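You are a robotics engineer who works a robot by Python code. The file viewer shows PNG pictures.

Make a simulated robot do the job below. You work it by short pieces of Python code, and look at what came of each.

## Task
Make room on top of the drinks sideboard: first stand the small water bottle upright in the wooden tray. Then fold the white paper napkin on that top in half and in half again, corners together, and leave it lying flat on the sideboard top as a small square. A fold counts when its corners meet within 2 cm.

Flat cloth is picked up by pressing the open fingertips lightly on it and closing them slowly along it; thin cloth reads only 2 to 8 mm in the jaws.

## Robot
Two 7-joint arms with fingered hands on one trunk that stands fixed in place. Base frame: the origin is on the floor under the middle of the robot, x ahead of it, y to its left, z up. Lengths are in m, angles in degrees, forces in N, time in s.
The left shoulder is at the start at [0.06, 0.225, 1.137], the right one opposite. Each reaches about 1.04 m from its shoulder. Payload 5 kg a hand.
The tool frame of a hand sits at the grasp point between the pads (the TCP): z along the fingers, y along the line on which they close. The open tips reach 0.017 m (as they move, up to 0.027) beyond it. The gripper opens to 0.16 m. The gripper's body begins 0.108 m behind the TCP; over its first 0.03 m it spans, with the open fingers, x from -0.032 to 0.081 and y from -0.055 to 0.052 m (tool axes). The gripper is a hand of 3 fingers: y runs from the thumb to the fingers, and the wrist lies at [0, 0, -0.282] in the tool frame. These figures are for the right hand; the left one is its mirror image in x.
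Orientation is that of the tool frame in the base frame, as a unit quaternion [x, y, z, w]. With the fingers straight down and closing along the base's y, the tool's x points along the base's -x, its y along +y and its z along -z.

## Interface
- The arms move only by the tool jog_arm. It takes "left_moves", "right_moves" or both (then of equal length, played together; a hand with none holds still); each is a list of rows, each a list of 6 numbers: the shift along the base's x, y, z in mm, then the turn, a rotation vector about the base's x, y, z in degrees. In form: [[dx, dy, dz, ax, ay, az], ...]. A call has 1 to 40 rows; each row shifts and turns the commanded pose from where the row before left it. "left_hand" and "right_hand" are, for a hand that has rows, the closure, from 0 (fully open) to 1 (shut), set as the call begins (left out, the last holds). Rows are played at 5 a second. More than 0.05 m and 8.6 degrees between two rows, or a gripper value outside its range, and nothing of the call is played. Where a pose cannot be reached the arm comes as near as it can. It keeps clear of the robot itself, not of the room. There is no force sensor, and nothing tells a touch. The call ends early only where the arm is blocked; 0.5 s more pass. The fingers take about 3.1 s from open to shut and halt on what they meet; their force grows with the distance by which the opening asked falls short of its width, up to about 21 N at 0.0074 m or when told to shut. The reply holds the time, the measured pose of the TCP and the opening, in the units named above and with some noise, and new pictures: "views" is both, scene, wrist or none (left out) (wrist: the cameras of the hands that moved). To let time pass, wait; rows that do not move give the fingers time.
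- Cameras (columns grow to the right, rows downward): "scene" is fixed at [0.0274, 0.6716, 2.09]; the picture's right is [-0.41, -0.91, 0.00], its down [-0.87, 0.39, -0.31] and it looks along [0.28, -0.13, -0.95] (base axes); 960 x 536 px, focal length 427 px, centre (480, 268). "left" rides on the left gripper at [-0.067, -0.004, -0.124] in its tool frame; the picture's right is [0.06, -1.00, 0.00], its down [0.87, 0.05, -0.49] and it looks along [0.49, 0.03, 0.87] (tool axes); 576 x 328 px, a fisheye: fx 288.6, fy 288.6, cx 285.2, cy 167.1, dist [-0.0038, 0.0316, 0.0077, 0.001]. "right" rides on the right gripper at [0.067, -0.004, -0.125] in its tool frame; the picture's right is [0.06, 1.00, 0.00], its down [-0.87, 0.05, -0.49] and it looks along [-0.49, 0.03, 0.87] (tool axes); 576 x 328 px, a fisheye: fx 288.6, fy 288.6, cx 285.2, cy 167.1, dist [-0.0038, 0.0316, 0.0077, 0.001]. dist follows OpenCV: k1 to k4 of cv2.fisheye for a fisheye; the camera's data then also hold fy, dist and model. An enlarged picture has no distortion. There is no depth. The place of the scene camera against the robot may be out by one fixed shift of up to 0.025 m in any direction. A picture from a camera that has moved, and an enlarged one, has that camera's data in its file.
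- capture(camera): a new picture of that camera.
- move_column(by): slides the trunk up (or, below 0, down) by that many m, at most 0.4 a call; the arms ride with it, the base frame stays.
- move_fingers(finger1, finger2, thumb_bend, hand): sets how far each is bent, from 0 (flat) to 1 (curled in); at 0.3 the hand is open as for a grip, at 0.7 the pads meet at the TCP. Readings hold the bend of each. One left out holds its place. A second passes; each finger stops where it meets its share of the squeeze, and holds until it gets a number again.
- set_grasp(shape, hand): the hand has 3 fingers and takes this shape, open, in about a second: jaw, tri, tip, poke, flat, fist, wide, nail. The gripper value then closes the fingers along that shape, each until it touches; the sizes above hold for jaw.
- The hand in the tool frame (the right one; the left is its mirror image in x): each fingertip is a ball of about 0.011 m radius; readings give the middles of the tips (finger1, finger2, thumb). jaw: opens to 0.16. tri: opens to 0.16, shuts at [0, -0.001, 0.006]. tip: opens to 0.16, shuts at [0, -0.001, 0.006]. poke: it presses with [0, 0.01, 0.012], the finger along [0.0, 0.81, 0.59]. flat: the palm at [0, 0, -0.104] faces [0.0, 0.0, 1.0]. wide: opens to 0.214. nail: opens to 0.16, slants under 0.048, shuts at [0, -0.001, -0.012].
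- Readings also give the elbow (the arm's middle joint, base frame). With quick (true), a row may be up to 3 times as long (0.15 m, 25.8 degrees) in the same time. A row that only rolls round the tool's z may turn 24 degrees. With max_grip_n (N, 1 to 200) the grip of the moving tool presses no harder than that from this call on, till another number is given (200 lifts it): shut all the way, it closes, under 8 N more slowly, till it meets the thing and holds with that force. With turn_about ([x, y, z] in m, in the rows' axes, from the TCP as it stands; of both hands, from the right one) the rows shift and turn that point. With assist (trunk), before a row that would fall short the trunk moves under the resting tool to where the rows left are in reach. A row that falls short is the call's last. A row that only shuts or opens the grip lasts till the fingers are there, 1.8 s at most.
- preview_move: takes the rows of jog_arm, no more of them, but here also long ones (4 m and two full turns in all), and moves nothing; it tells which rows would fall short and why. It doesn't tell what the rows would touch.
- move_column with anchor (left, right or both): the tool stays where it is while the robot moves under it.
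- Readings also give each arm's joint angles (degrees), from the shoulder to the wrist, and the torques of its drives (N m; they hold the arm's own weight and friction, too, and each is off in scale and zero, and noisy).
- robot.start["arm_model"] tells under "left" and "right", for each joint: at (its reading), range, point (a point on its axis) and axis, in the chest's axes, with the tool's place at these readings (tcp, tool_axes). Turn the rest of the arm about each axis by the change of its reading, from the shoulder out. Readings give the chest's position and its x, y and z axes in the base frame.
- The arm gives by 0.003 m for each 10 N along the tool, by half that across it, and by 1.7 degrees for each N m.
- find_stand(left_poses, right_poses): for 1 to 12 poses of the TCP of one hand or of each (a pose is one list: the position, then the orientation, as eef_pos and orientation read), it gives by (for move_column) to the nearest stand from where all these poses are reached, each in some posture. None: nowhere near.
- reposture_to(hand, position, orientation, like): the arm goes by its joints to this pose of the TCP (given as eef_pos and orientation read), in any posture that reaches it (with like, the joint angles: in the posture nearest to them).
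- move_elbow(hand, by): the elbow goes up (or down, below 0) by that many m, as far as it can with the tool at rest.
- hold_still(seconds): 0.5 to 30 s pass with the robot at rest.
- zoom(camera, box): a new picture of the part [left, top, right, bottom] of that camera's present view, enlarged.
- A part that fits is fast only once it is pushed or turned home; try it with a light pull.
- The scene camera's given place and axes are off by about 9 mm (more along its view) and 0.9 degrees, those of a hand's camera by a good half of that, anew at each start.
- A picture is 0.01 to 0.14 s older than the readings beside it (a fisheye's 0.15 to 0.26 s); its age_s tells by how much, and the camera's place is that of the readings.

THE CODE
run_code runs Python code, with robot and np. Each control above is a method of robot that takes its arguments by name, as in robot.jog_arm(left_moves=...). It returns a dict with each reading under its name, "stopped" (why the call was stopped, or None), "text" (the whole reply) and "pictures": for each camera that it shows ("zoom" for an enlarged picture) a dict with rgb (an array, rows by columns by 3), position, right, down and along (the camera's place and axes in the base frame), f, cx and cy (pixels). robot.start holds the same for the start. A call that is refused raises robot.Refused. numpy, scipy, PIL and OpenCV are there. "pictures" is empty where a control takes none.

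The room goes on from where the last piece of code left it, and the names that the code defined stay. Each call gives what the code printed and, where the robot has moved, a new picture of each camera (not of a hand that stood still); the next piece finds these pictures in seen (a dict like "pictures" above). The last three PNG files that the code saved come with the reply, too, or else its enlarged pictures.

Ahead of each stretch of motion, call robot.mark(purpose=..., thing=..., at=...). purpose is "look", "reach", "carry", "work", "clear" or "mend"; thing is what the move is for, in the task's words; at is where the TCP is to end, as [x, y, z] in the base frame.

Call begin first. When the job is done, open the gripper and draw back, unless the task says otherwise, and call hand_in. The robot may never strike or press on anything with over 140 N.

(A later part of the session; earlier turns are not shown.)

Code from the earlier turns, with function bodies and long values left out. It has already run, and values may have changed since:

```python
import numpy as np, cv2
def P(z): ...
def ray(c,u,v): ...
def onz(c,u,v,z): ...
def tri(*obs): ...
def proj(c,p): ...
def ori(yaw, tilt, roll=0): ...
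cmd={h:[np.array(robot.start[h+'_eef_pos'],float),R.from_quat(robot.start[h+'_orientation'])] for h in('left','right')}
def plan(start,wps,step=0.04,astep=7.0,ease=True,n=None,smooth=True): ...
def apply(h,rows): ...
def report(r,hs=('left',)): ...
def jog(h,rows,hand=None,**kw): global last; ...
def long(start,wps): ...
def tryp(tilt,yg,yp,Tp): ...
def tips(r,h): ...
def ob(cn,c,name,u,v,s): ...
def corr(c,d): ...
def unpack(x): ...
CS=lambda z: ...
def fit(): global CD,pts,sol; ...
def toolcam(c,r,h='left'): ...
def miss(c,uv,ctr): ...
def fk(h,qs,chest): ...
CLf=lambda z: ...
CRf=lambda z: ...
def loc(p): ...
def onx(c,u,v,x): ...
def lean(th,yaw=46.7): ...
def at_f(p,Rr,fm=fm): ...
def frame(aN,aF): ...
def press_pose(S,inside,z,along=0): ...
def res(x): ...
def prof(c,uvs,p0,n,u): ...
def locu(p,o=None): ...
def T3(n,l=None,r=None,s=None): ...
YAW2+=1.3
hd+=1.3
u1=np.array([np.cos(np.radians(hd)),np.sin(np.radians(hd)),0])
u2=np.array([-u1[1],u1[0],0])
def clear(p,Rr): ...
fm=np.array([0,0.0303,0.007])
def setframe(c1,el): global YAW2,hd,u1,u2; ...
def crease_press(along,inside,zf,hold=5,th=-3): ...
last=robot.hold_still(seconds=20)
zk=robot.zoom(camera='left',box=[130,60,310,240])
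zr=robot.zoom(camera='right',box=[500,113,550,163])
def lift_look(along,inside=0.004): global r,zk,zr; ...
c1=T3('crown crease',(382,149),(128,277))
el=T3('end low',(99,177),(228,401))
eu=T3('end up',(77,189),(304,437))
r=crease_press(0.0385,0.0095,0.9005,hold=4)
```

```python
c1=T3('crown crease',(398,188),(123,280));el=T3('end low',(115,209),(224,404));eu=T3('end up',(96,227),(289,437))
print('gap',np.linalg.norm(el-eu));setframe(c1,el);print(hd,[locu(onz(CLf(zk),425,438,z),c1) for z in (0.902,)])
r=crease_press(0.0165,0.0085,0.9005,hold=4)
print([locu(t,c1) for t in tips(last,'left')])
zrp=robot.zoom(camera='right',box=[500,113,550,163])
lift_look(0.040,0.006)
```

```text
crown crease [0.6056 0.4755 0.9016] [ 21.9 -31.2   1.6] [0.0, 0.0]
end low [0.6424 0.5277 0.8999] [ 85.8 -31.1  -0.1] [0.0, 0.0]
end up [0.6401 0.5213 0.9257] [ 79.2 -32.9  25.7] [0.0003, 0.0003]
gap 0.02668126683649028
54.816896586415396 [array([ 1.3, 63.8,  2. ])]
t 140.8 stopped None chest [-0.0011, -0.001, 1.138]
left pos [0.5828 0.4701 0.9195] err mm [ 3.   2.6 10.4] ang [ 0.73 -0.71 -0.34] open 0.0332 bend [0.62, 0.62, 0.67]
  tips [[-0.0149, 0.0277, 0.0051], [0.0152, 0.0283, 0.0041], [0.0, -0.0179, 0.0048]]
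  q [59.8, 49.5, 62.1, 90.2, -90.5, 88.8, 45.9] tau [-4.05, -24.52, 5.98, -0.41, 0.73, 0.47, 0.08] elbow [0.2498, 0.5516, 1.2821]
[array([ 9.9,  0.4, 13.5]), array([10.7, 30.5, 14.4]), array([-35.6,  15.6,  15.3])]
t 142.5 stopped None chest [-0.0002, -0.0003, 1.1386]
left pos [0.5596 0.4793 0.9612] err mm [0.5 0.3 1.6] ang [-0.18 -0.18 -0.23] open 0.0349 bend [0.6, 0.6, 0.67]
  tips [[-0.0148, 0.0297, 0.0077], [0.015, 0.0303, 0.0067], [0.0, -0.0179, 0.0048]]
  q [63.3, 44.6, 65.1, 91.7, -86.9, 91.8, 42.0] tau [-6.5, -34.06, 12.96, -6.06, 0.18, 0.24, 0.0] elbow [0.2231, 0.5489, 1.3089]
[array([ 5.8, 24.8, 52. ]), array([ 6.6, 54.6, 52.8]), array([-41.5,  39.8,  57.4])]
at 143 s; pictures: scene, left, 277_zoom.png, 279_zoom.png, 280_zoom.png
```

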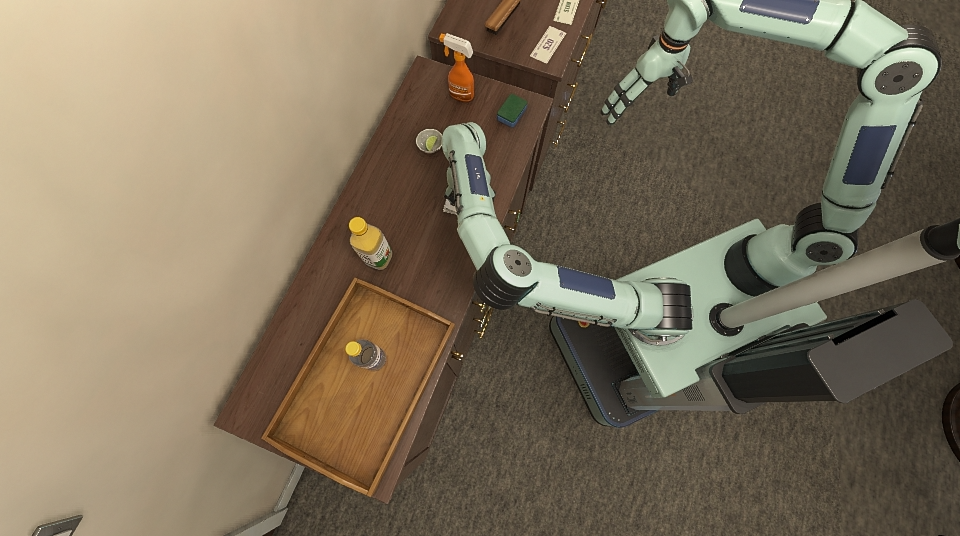

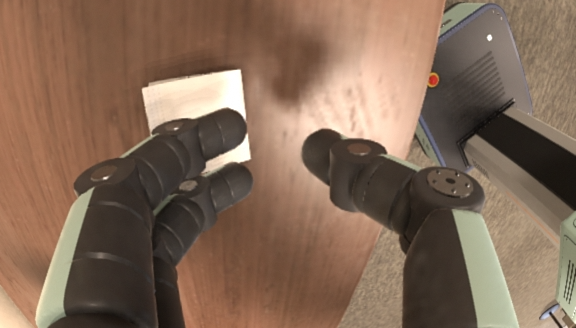

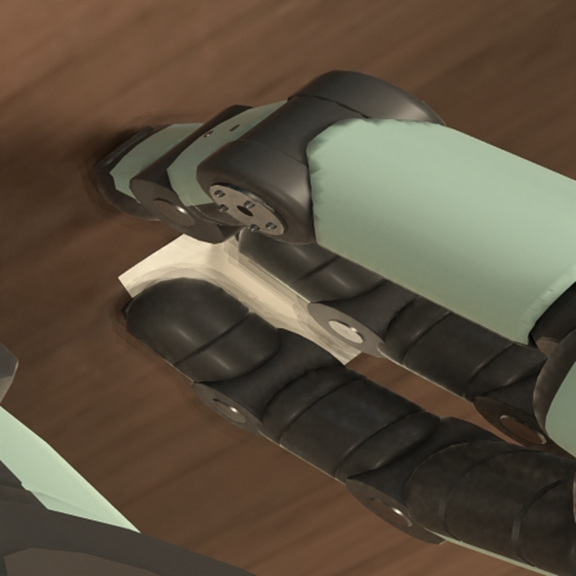

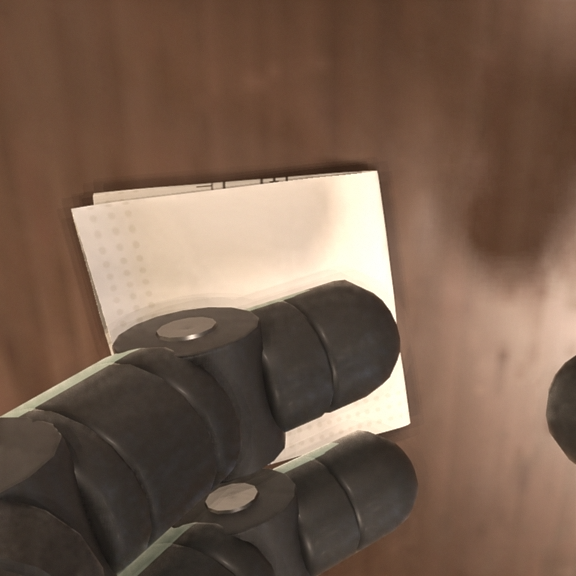

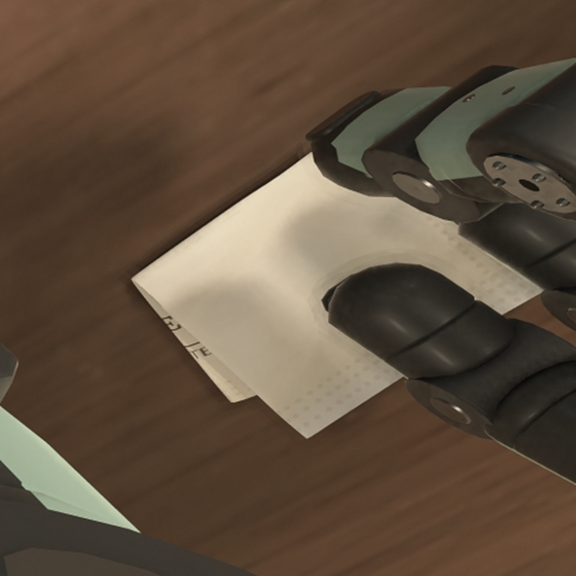

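```python
c1=T3('crown crease',(377,170),(131,280));el=T3('end low',(93,192),(232,403));eu=T3('end up',(71,209),(306,438))
print('gap',np.linalg.norm(el-eu));setframe(c1,el);print(hd,[locu(onz(CLf(zk),410,424,z),c1) for z in (0.902,)])
fm=np.array([0,0.0338,0.0068]);Rr=lean(4,YAW2)
f=c1*[1,1,0]+0.031*u2+0.0465*u1
robot.mark(purpose='work',thing='white paper napkin',at=[float(x) for x in at_f(f+[0,0,0.912],Rr,fm)[0]])
last=robot.move_fingers(finger1=0.585,finger2=0.585,thumb_bend=0.62,hand='left');print(last['left_fingertips'])
w=[at_f(f-0.012*u1+[0,0,0.953],lean(2,YAW2),fm),at_f(f+[0,0,0.942],Rr,fm),at_f(f+[0,0,0.918],Rr,fm)]
rows=plan(cmd['left'],w,step=0.011)+[[0,0,-3,0,0,0],[0,0,-2,0,0,0],[0,0,-1,0,0,0],[0]*6]
r=jog('left',rows,views='wrist');print([locu(t,c1) for t in tips(last,'left')])
zk=robot.zoom(camera='left',box=[200,70,360,230])
zr=robot.zoom(camera='right',box=[500,113,550,163])
```

```text
crown crease [0.6034 0.4799 0.8997] [ 25.7 -35.5  -0.3] [0.0012, 0.0012]
end low [0.6401 0.5324 0.8976] [ 89.8 -35.2  -2.4] [0.0011, 0.0011]
end up [0.637  0.5245 0.9269] [ 81.5 -37.2  26.9] [0.0012, 0.0012]
gap 0.03050426199730129
55.04461861184122 [array([ 0.5, 63.9,  2. ])]
[[-0.0151, 0.0344, 0.0071], [0.0152, 0.0354, 0.0074], [0.0007, -0.028, 0.0048]]
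t 146.5 stopped None chest [-0.0003, -0.0005, 1.1384]
left pos [0.5856 0.5092 0.9204] err mm [0.6 1.5 4. ] ang [-0.05  0.31  0.02] open 0.0493 bend [0.58, 0.58, 0.62]
  tips [[-0.0151, 0.0344, 0.0071], [0.0152, 0.0354, 0.0074], [0.0007, -0.028, 0.0048]]
  q [61.9, 47.9, 61.8, 91.3, -94.0, 85.5, 47.5] tau [-5.71, -31.33, 10.43, -3.67, 0.16, 0.05, 0.01] elbow [0.2402, 0.5522, 1.2871]
[array([48.6, 16.3, 15.5]), array([49.6, 46.6, 15.4]), array([-13.8,  32.1,  13.8])]
at 146 s; pictures: scene, left, 284_zoom.png, 285_zoom.png
```

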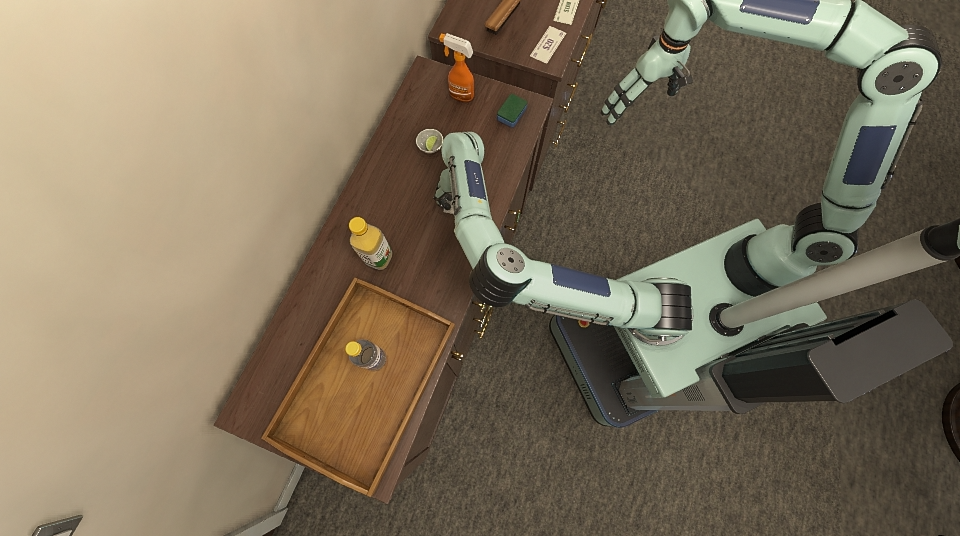

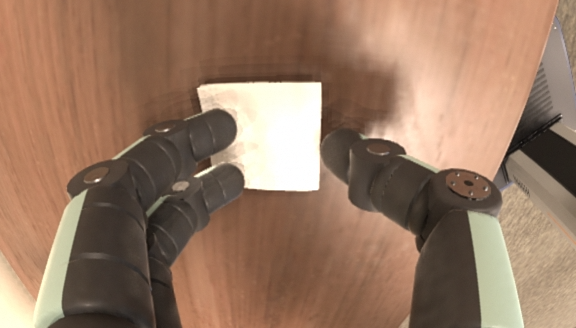

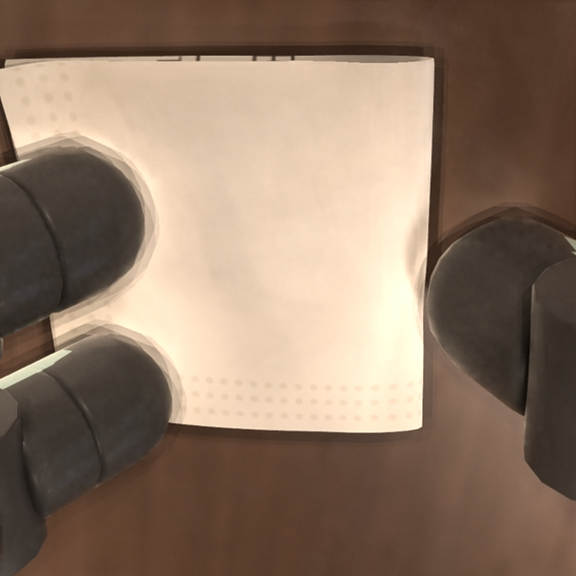

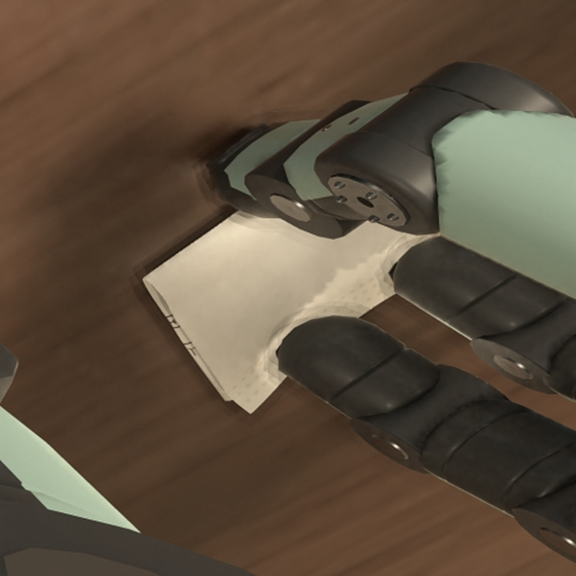

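```python
cA=T3('crown crease',(435,57),(142,279));T3('end low',(5,60),(226,401));T3('end up',(-2,69),(249,415))
print([locu(t) for t in tips(last,'left')])
print('upper',prof(CRf(zr),[(142,279),(155,289),(170,310),(190,340),(210,370),(230,397),(249,415)],cA,u2,u1).tolist())
print('lower',prof(CRf(zr),[(142,279),(150,294),(165,317),(185,347),(205,375),(226,401)],cA,u2,u1).tolist())
```

```text
crown crease [0.6026 0.4777 0.9036] [-16.1 -32.    3.6] [0.0002, 0.0002]
end low [0.64   0.5285 0.8985] [ 47.  -33.5  -1.5] [0.0001, 0.0001]
end up [0.6394 0.5255 0.9089] [ 44.2 -34.8   8.9] [0.0001, 0.0001]
[array([ 34.8, -15.1,  15.5]), array([35.8, 15.2, 15.4]), array([-27.6,   0.7,  13.8])]
upper [[-0.6, 4.2], [2.7, 6.5], [13.8, 5.2], [30.5, 2.5], [47.7, -0.2], [62.9, -1.7], [70.8, 0.3]]
lower [[-0.6, 4.2], [8.2, 1.8], [21.0, -0.4], [38.1, -3.2], [54.0, -5.2], [68.1, -5.7]]
at 146 s; pictures: none, as the robot has not moved
```

```python
r=jog('left',[[0,0,1.5,0,0,0]])
last=robot.move_fingers(finger1=0.633,finger2=0.633,hand='left');report(last);print([locu(t) for t in tips(last,'left')])
zk=robot.zoom(camera='left',box=[190,65,360,235])
zr=robot.zoom(camera='right',box=[500,113,550,163])
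```

```text
t 147.2 stopped None chest [-0.0003, -0.0004, 1.1383]
left pos [0.5863 0.5103 0.92  ] err mm [1.3 2.6 2.1] ang [-0.05  0.31  0.02] open 0.0504 bend [0.58, 0.58, 0.61]
  tips [[-0.0151, 0.0344, 0.0071], [0.0152, 0.0354, 0.0074], [0.0002, -0.0295, 0.005]]
  q [61.7, 47.9, 61.6, 91.1, -94.0, 85.6, 47.4] tau [-6.44, -32.98, 11.87, -3.87, 0.04, -0.31, 0.11] elbow [0.2376, 0.5534, 1.2876]
t 148.5 stopped None chest [-0.0001, -0.0003, 1.1383]
left pos [0.5876 0.5091 0.9199] err mm [2.6 1.4 2. ] ang [-0.05  0.31  0.02] open 0.0407 bend [0.63, 0.63, 0.61]
  tips [[-0.0157, 0.0253, 0.0066], [0.0148, 0.0257, 0.0064], [-0.0003, -0.0289, 0.0046]]
  q [61.7, 47.9, 61.6, 91.1, -94.0, 85.5, 47.5] tau [-6.27, -33.91, 12.04, -4.15, 0.02, -0.1, 0.09] elbow [0.2381, 0.5541, 1.2866]
[array([ 25.7, -15.7,  14.9]), array([26.1, 14.8, 15.3]), array([-28.5,  -0.3,  13.4])]
at 148 s; pictures: scene, left, 289_zoom.png, 290_zoom.png
```

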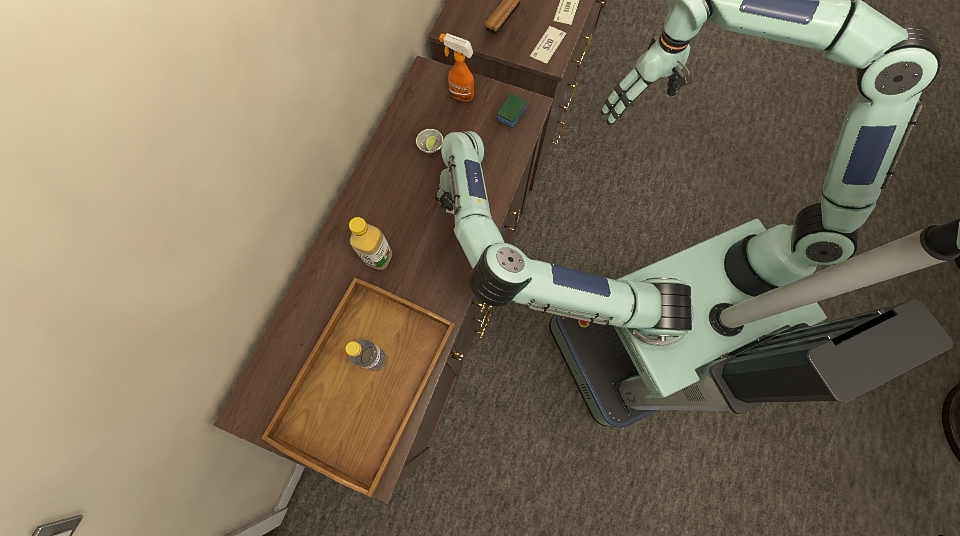

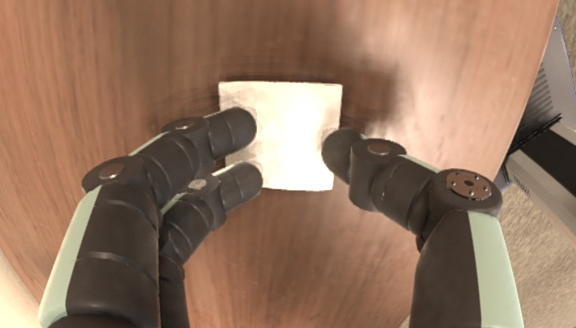

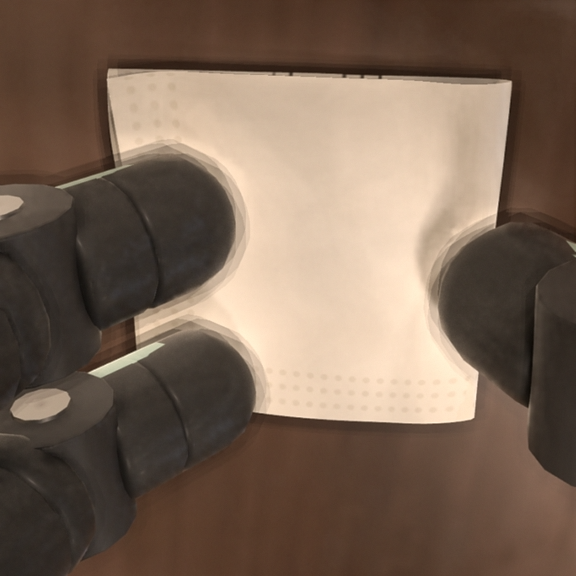

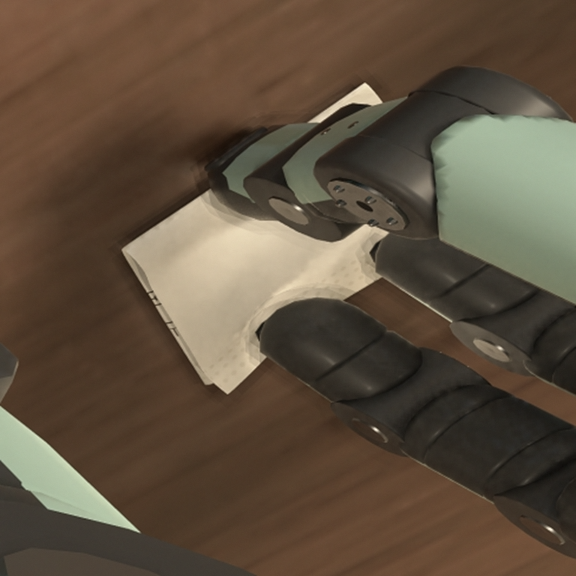

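```python
fm=np.array([0,0.0255,0.0065])
f0=cmd['left'][0]+cmd['left'][1].apply(fm)
r=jog('left',long(cmd['left'],[at_f(f0-[0,0,0.001],lean(6,YAW2),fm),at_f(f0-[0,0,0.002],lean(7,YAW2),fm)]))
last=robot.move_fingers(finger1=0.668,finger2=0.668,hand='left');report(last);print([locu(t) for t in tips(last,'left')])
zk=robot.zoom(camera='left',box=[190,65,360,235])
zr=robot.zoom(camera='right',box=[500,113,550,163])
```

```text
t 149.4 stopped None chest [-0.0015, -0.0007, 1.1374]
left pos [0.5848 0.5066 0.9223] err mm [-0.1 -1.   7.7] ang [-0.49  0.44 -0.02] open 0.039 bend [0.63, 0.63, 0.62]
  tips [[-0.0157, 0.0253, 0.0066], [0.0148, 0.0257, 0.0064], [-0.0007, -0.0273, 0.0056]]
  q [62.2, 46.9, 61.9, 94.1, -95.7, 83.4, 51.4] tau [-5.29, -28.32, 8.53, -3.53, -0.15, -0.7, 0.07] elbow [0.233, 0.5542, 1.2952]
t 150.8 stopped None chest [-0.001, -0.0003, 1.1371]
left pos [0.5849 0.5084 0.9188] err mm [-0.   0.8  4.2] ang [-0.27  0.36  0.09] open 0.0359 bend [0.66, 0.66, 0.58]
  tips [[-0.0155, 0.0192, 0.0062], [0.0147, 0.0185, 0.0059], [-0.0005, -0.0296, 0.0002]]
  q [62.2, 47.1, 61.7, 94.2, -96.0, 83.1, 51.7] tau [-5.88, -30.57, 11.03, -3.02, 0.32, -0.11, 0.09] elbow [0.2327, 0.5535, 1.293]
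[array([ 19.8, -15.5,  14.8]), array([19. , 14.7, 15.1]), array([-29.4,  -0.5,  15.2])]
at 151 s; pictures: scene, left, 294_zoom.png, 295_zoom.png
```

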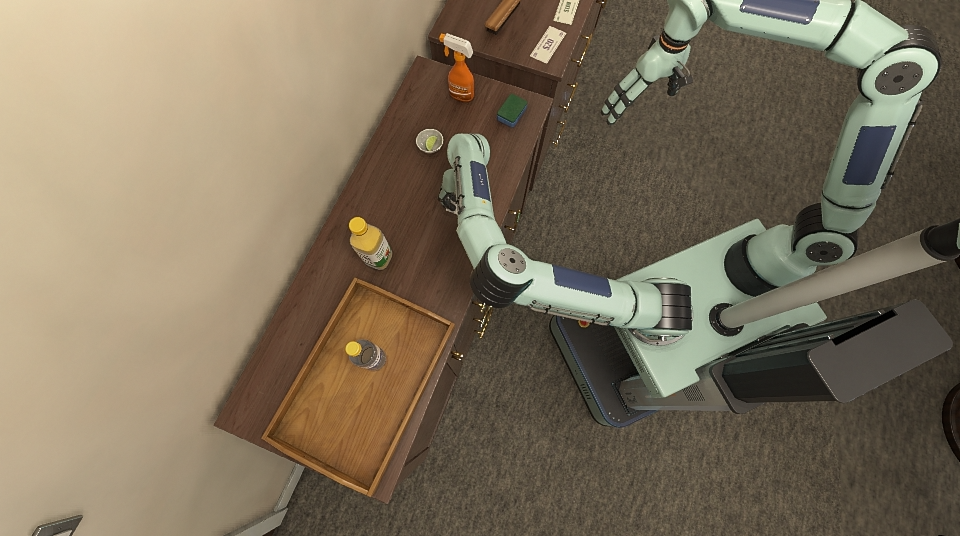

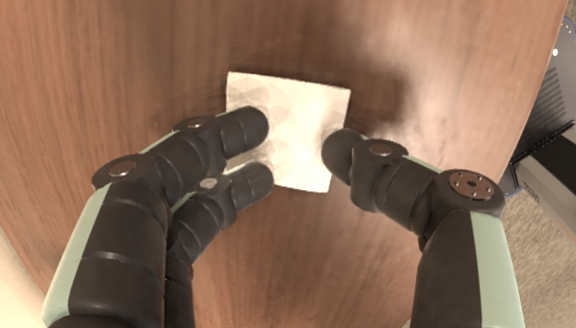

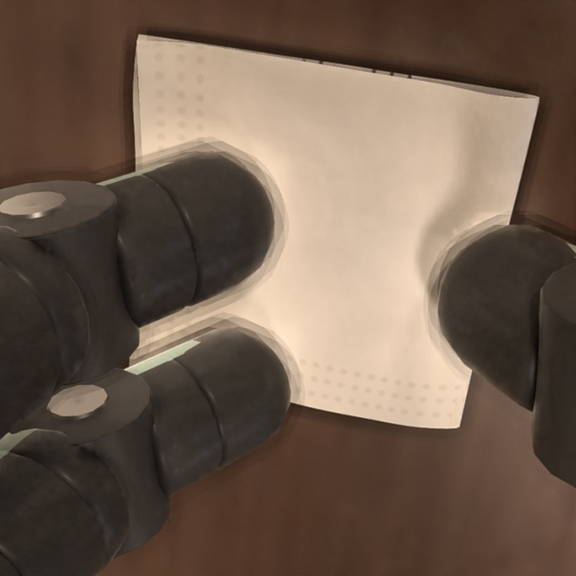

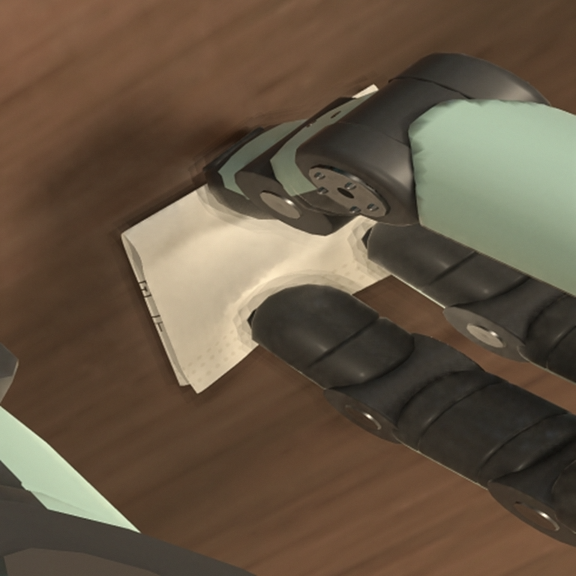

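```python
p0=cmd['left'][0].copy()
wp=[(p0*[1,1,0]+[0,0,z],lean(th,YAW2)) for z,th in((0.921,7),(0.930,7),(0.941,5),(0.952,3),(0.960,1),(0.964,0))]
robot.mark(purpose='clear',thing='white paper napkin',at=[float(x) for x in wp[-1][0]])
r=jog('left',long(cmd['left'],wp),views='wrist');print([locu(t) for t in tips(last,'left')])
zk=robot.zoom(camera='left',box=[200,45,360,205])
zr=robot.zoom(camera='right',box=[500,113,550,163])
zs=robot.zoom(camera='scene',box=[425,185,485,225])
```

```text
t 152.4 stopped None chest [0.0008, -0.0001, 1.1364]
left pos [0.5855 0.508  0.9655] err mm [0.6 0.4 1.5] ang [-0.11  0.03  0.15] open 0.0345 bend [0.66, 0.66, 0.62]
  tips [[-0.0155, 0.0192, 0.0062], [0.0147, 0.0185, 0.0059], [-0.0001, -0.0276, 0.0049]]
  q [60.2, 45.3, 62.4, 85.6, -88.8, 92.3, 39.2] tau [-6.58, -36.86, 12.38, -6.18, 0.04, 0.18, 0.02] elbow [0.2387, 0.5422, 1.3088]
[array([ 19.2, -15.5,  59.3]), array([18.4, 14.7, 59.6]), array([-27.6,  -0.2,  60.7])]
at 152 s; pictures: scene, left, 298_zoom.png, 299_zoom.png, 300_zoom.png
```

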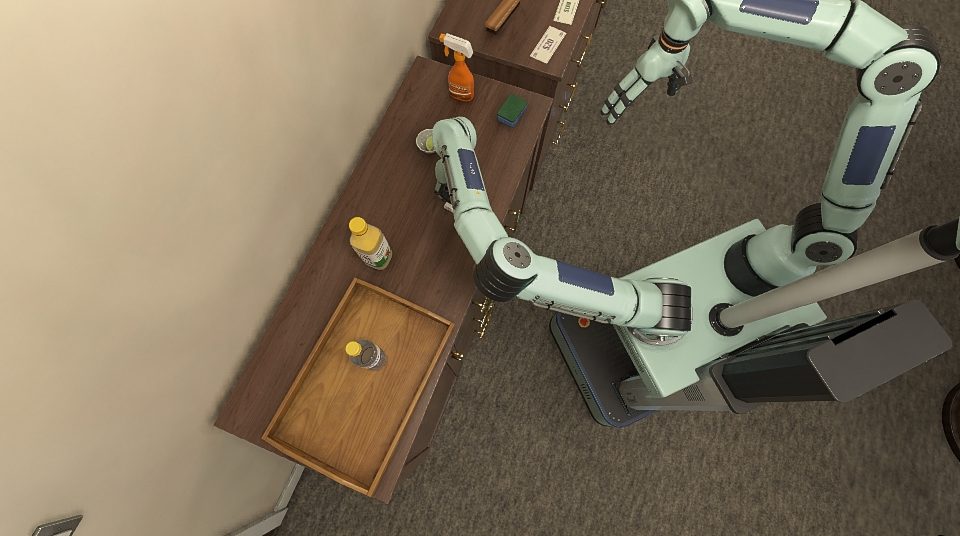

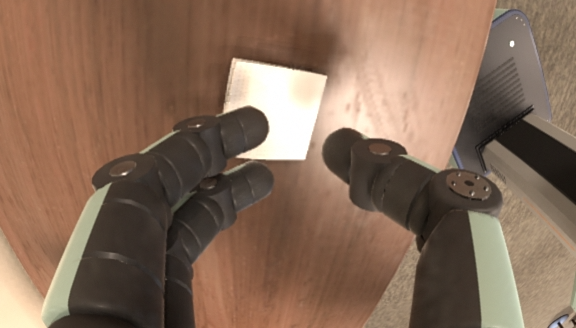

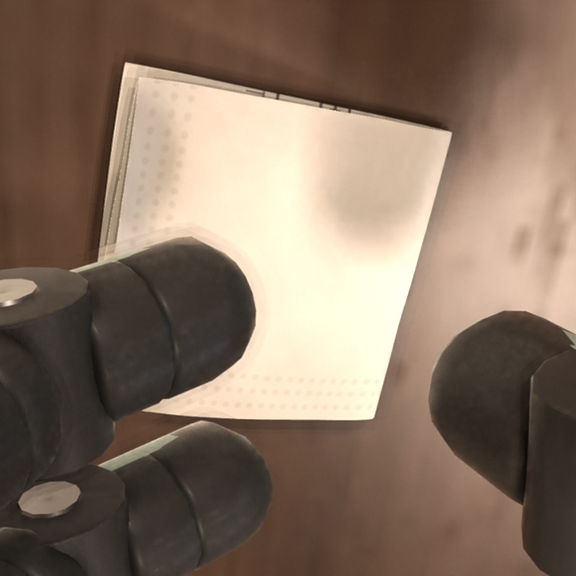

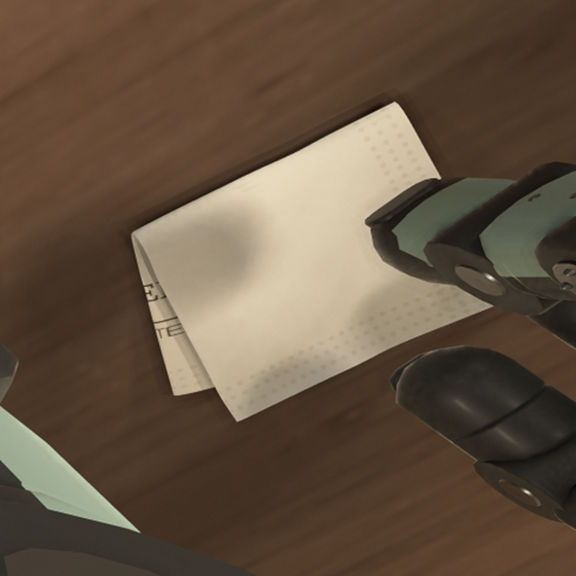

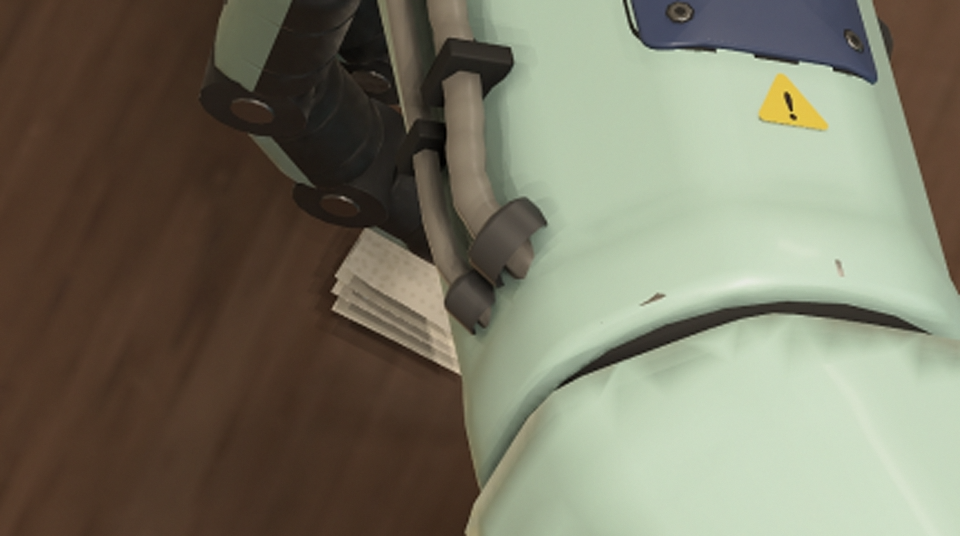

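```python
c1=T3('crown crease',(452,132),(131,233));c2=T3('crown open',(374,419),(396,101));el=T3('end low',(126,62),(174,396));eu=T3('end up',(139,78),(238,422))
print('gap',np.linalg.norm(el-eu));setframe(c1,el);print(hd,locu(c2,c1))
print('upper',prof(CRf(zr),[(131,233),(142,243),(155,270),(175,308),(195,347),(215,386),(238,422)],c1,u2,u1).tolist())
print('lower',prof(CRf(zr),[(131,233),(135,258),(144,297),(156,340),(174,396)],c1,u2,u1).tolist())
for uv in((333,273),(331,291),(331,309)):
    o,d=ray(CS(zs),*uv);p=o+d*((c1+0.0624*u2-o)@u2)/(d@u2);print(uv,locu(p,c1))
```

```text
crown crease [0.5913 0.4706 0.9005] [-27.3 -26.2   0.5] [0.0005, 0.0005]
crown open [0.5513 0.5189 0.902 ] [-10.7  34.3   2. ] [0.0003, 0.0003]
end low [0.6394 0.5111 0.8997] [ 33.4 -42.4  -0.3] [0.0004, 0.0004]
end up [0.6362 0.5059 0.9237] [ 27.3 -42.8  23.7] [0.0004, 0.0004]
gap 0.024764490707462478
40.09723920768645 [ 0.5 62.7  2. ]
upper [[-0.9, 1.4], [1.4, 4.4], [10.3, 6.4], [22.6, 9.8], [35.5, 13.2], [48.5, 16.5], [59.6, 21.3]]
lower [[-0.9, 1.4], [8.8, 0.3], [23.7, -0.4], [40.3, -0.5], [62.0, 0.3]]
(333, 273) [59.8 62.4 28.2]
(331, 291) [61.3 62.4 18. ]
(331, 309) [62.3 62.4  8.1]
at 152 s; pictures: none, as the robot has not moved
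```

```python
Rr=lean(1.8,hd)
ph=c1*[1,1,0]+0.0245*u1+0.032*u2+[0,0,0.958]
robot.mark(purpose='reach',thing='white paper napkin',at=[float(x) for x in ph*[1,1,0]+[0,0,0.9125]])
rows=plan(cmd['left'],[(ph,Rr)],astep=8)
t=robot.preview_move(left_moves=rows+long([ph,Rr],[(ph-[0,0,.046],Rr)]))['text'];print(len(rows),t)
if t.startswith('every'):
    r=jog('left',rows,hand=0.845,views='wrist');print([locu(t,c1) for t in tips(last,'left')])
    zk=robot.zoom(camera='left',box=[200,45,370,215])
    zr=robot.zoom(camera='right',box=[500,113,550,163])
    zs=robot.zoom(camera='scene',box=[425,185,485,225])
```

```text
12 every row is in reach
left fingertips at the last pose, as now bent (base frame): [[0.589, 0.535, 0.906], [0.566, 0.516, 0.907], [0.608, 0.49, 0.907]]
t 155.1 stopped None chest [0.0007, -0.0003, 1.1363]
left pos [0.5897 0.5104 0.9585] err mm [ 0.3 -0.5  0.5] ang [-0.35 -0.3   0.04] open 0.024 bend [0.64, 0.64, 0.64]
  tips [[-0.0142, 0.0226, 0.0064], [0.0148, 0.0236, 0.0071], [-0.0008, -0.0237, 0.0049]]
  q [58.8, 46.0, 60.8, 84.5, -90.1, 93.1, 114.0] tau [-6.89, -36.91, 12.24, -6.18, 0.08, 0.08, -0.05] elbow [0.2459, 0.5443, 1.3061]
[array([38.6, 54.2, 52.6]), array([ 9.6, 55.2, 52. ]), array([25.2,  7.9, 53. ])]
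at 155 s; pictures: scene, left, 304_zoom.png, 305_zoom.png, 306_zoom.png
```

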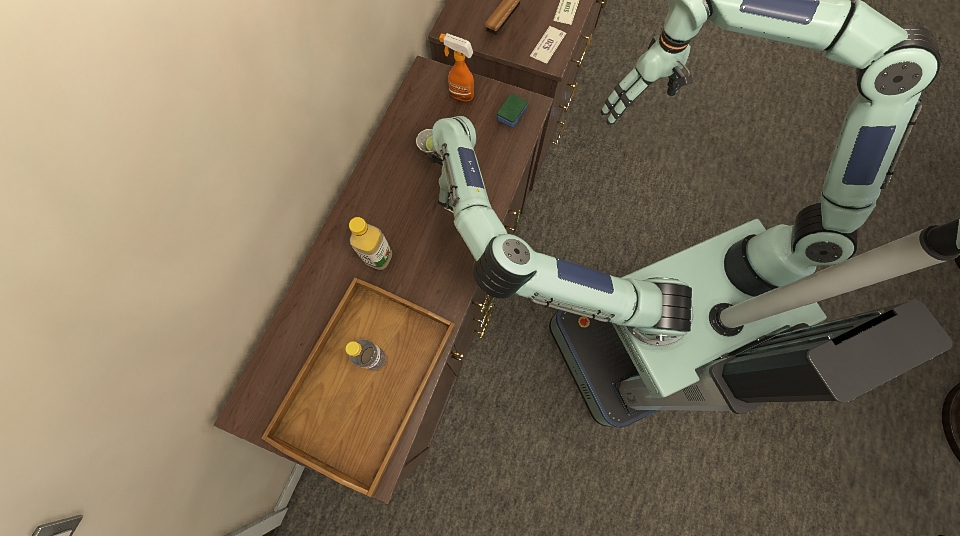

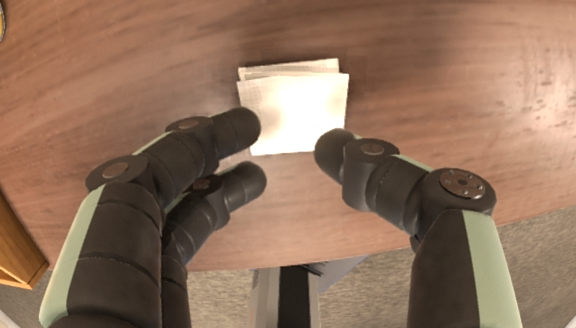

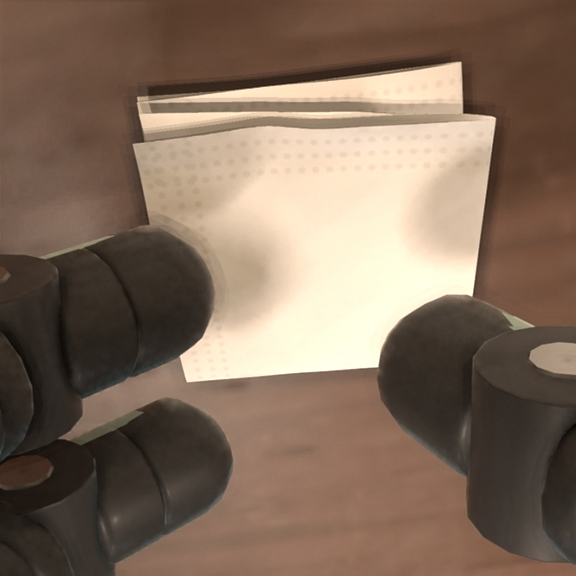

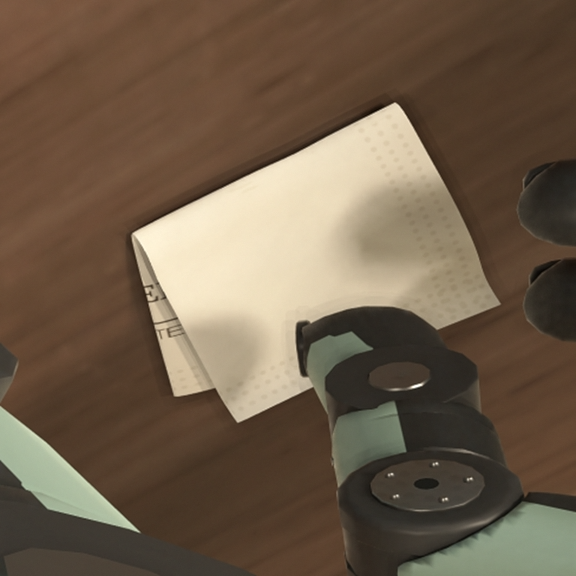

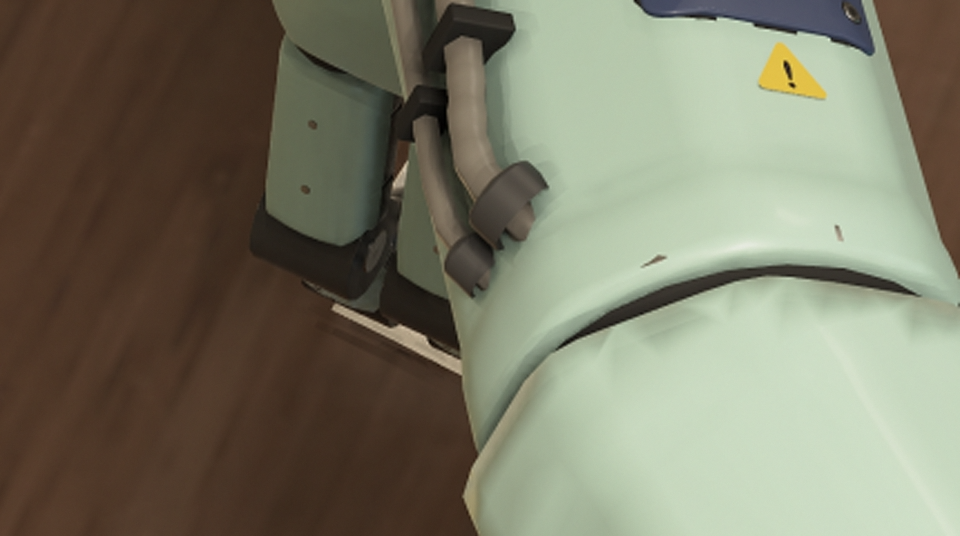

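```python
def T4(n,l=None,r=None,s=None):
    o=[]
    if l:o.append((CLf(zk),*l))
    if r:o.append((CRf(zr),*r))
    if s:o.append((CS(zs),*s))
    p,e=tri(*o);print(n,p,locu(p,c1),e);return p
T4('top',(133,144),(500,304));T4('top',(133,144),None,(333,273));T4('third',(139,114),None,(331,291));T4('bottom',(137,97),None,(331,309))
T4('el',(461,61),(174,396));T4('eu',(496,117),(238,422));T4('c2',(187,382),(396,101))
```

```text
top [0.5968 0.5535 0.9257] [57.6 59.9 25.7] [0.0005, 0.0005]
top [0.5971 0.5552 0.9274] [58.9 61.  27.4] [0.0016, 0.0016]
third [0.5988 0.5567 0.9161] [61.2 61.  16.1] [0.0009, 0.0009]
bottom [0.5989 0.5583 0.9078] [62.3 62.2  7.8] [0.0002, 0.0002]
el [0.6394 0.5123 0.899 ] [63.7  0.9 -1. ] [0.0001, 0.0001]
eu [0.6363 0.5066 0.9234] [57.6 -1.4 23.4] [0.0003, 0.0003]
c2 [0.5515 0.5172 0.9033] [-0.4 61.3  3.3] [0.0009, 0.0009]
at 155 s; pictures: none, as the robot has not moved
```

```python
robot.mark(purpose='work',thing='white paper napkin',at=[float(x) for x in cmd['left'][0]*[1,1,0]+[0,0,0.9125]])
r=jog('left',[[0,0,d,0,0,0] for d in (-6,-10,-9,-7,-5,-4,-3,-1.5,0)],views='wrist');print([locu(t,c1) for t in tips(last,'left')])
zk=robot.zoom(camera='left',box=[190,50,380,240])
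zr=robot.zoom(camera='right',box=[500,113,550,163])
```

```text
t 156.9 stopped None chest [-0.0004, -0.0013, 1.1352]
left pos [0.5899 0.5104 0.9183] err mm [ 0.5 -0.5  5.8] ang [-0.38 -0.55 -0.11] open 0.0248 bend [0.64, 0.63, 0.64]
  tips [[-0.0142, 0.0226, 0.0064], [0.0152, 0.0239, 0.0071], [0.0, -0.0229, 0.0043]]
  q [59.2, 49.2, 59.8, 85.8, -91.7, 89.3, 116.9] tau [-5.0, -29.02, 7.78, -2.55, -0.04, -0.3, 0.1] elbow [0.2511, 0.5483, 1.2808]
[array([38.8, 54. , 12.4]), array([ 9.4, 55.4, 11.6]), array([24.5,  8.5, 13.5])]
at 157 s; pictures: scene, left, 309_zoom.png, 310_zoom.png
```

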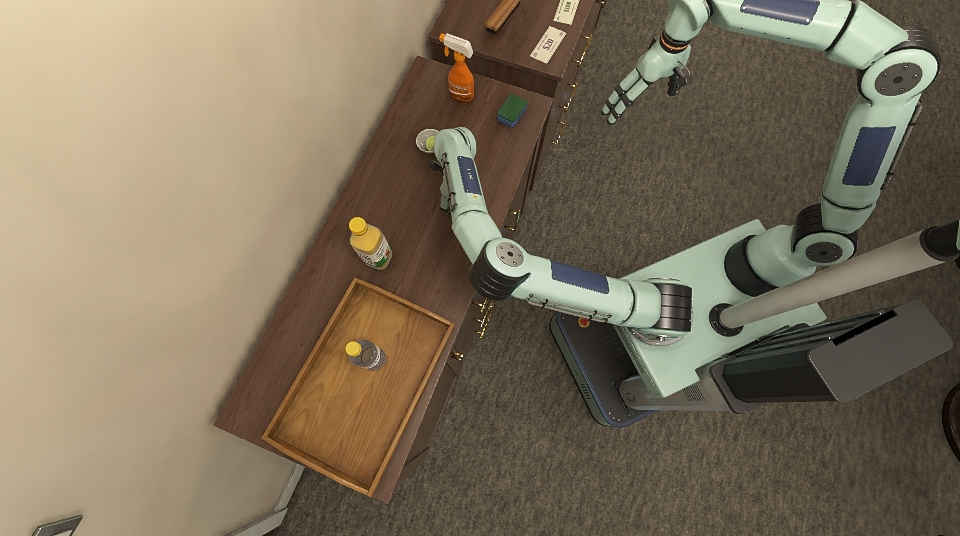

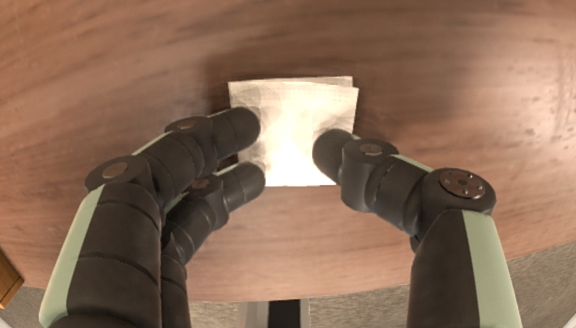

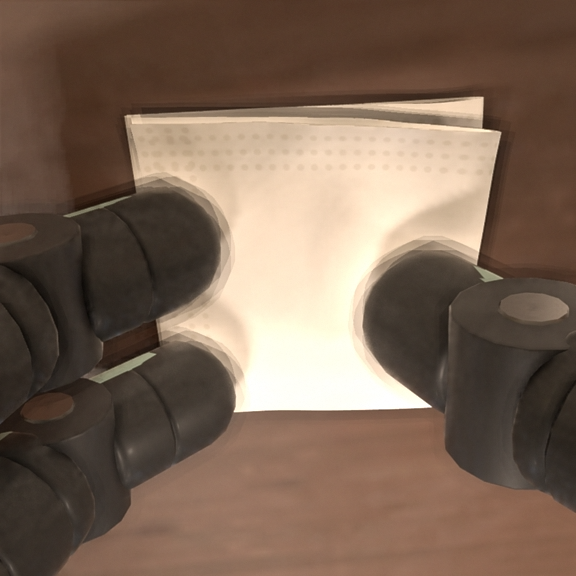

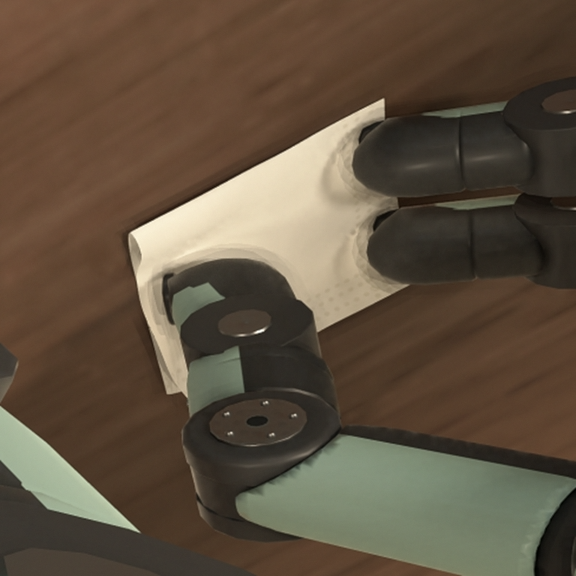

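```python
last=robot.move_fingers(finger1=0.664,finger2=0.664,thumb_bend=0.672,hand='left');report(last);print([locu(t,c1) for t in tips(last,'left')])
zk=robot.zoom(camera='left',box=[190,50,380,240])
zr=robot.zoom(camera='right',box=[500,113,550,163])
```

```text
t 157.8 stopped None chest [-0.0002, -0.0015, 1.1351]
left pos [0.5914 0.5087 0.9195] err mm [ 2.  -2.2  7. ] ang [-0.56 -0.73 -0.33] open 0.0273 bend [0.66, 0.63, 0.66]
  tips [[-0.0152, 0.0185, 0.0073], [0.015, 0.0238, 0.0078], [0.0007, -0.0209, 0.006]]
  q [59.4, 49.1, 60.0, 85.8, -91.5, 89.2, 116.8] tau [-2.69, -27.94, 5.61, -2.5, -0.36, 0.27, 0.07] elbow [0.2511, 0.5483, 1.2808]
[array([39.9, 47.6, 12.5]), array([ 9.8, 53.1, 12. ]), array([23.8,  8.3, 13.2])]
at 158 s; pictures: scene, 313_zoom.png, 314_zoom.png
```

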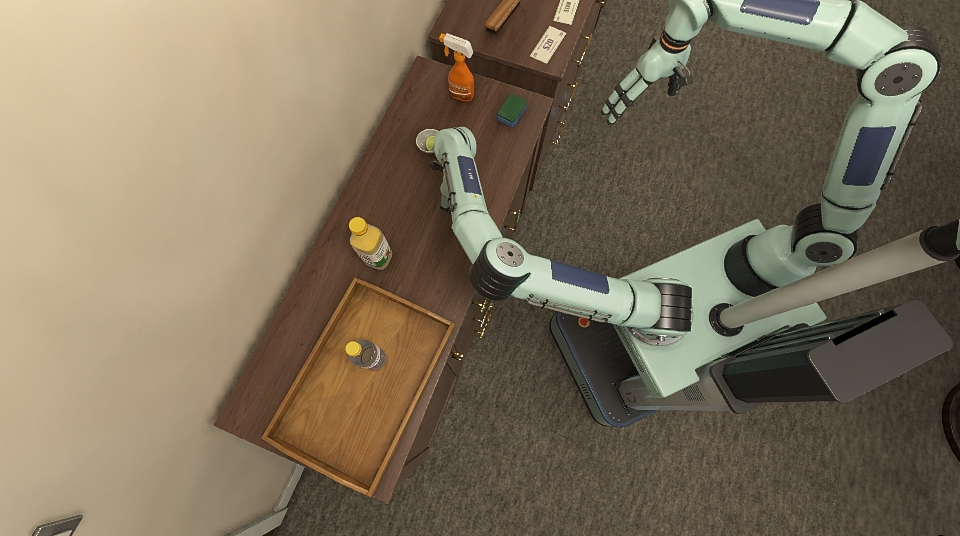

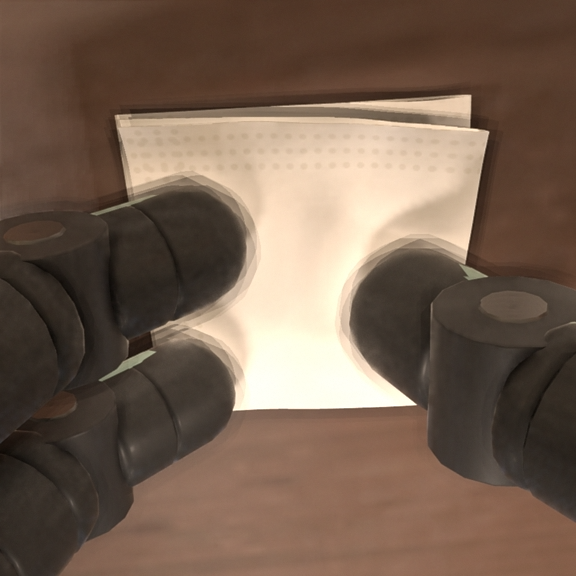

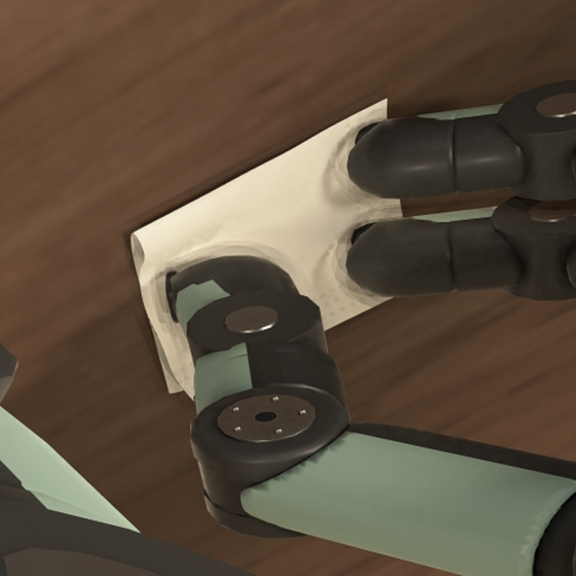

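```python
p0=cmd['left'][0].copy();YAW2=hd-90
Rr=lean(9,YAW2)
ph=c1*[1,1,0]+0.037*u1+0.031*u2+[0,0,0.958]
robot.mark(purpose='mend',thing='white paper napkin',at=[float(x) for x in ph*[1,1,0]+[0,0,0.921]])
r=jog('left',[[0,0,d,0,0,0] for d in (8,12,13,10)])
rows=plan(cmd['left'],[(ph,Rr)],astep=8)
r=jog('left',rows,hand=0.665,views='wrist');print([locu(t,c1) for t in tips(last,'left')])
zk=robot.zoom(camera='left',box=[200,45,370,215])
zr=robot.zoom(camera='right',box=[500,113,550,163])
```

```text
t 159.0 stopped None chest [0.0001, 0.0011, 1.1369]
left pos [0.5892 0.5105 0.9571] err mm [-0.2 -0.4  1.6] ang [ 0.08 -0.14 -0.22] open 0.0248 bend [0.66, 0.66, 0.67]
  tips [[-0.0152, 0.0185, 0.0073], [0.0147, 0.0196, 0.0072], [0.0003, -0.0181, 0.0048]]
  q [58.5, 46.2, 60.5, 84.7, -90.6, 92.9, 114.4] tau [-7.03, -36.86, 12.0, -6.16, 0.05, 0.21, -0.01] elbow [0.2456, 0.5425, 1.3025]
t 162.2 stopped None chest [0.0002, 0.0012, 1.1369]
left pos [0.5985 0.5197 0.9585] err mm [-1.1  1.6  0.5] ang [-0.04 -0.08 -0.2 ] open 0.0511 bend [0.57, 0.57, 0.57]
  tips [[-0.0153, 0.0374, 0.0065], [0.0157, 0.0366, 0.0075], [-0.0001, -0.0395, 0.0045]]
  q [62.8, 43.6, 63.0, 92.5, -92.7, 81.7, 34.3] tau [-6.62, -34.9, 12.54, -6.29, -0.07, -0.02, 0.02] elbow [0.2259, 0.5495, 1.3157]
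[array([75. , 17.5, 58. ]), array([74.5, 48.5, 56.8]), array([-1.2, 32.9, 47.9])]
at 162 s; pictures: scene, left, 318_zoom.png, 319_zoom.png
```

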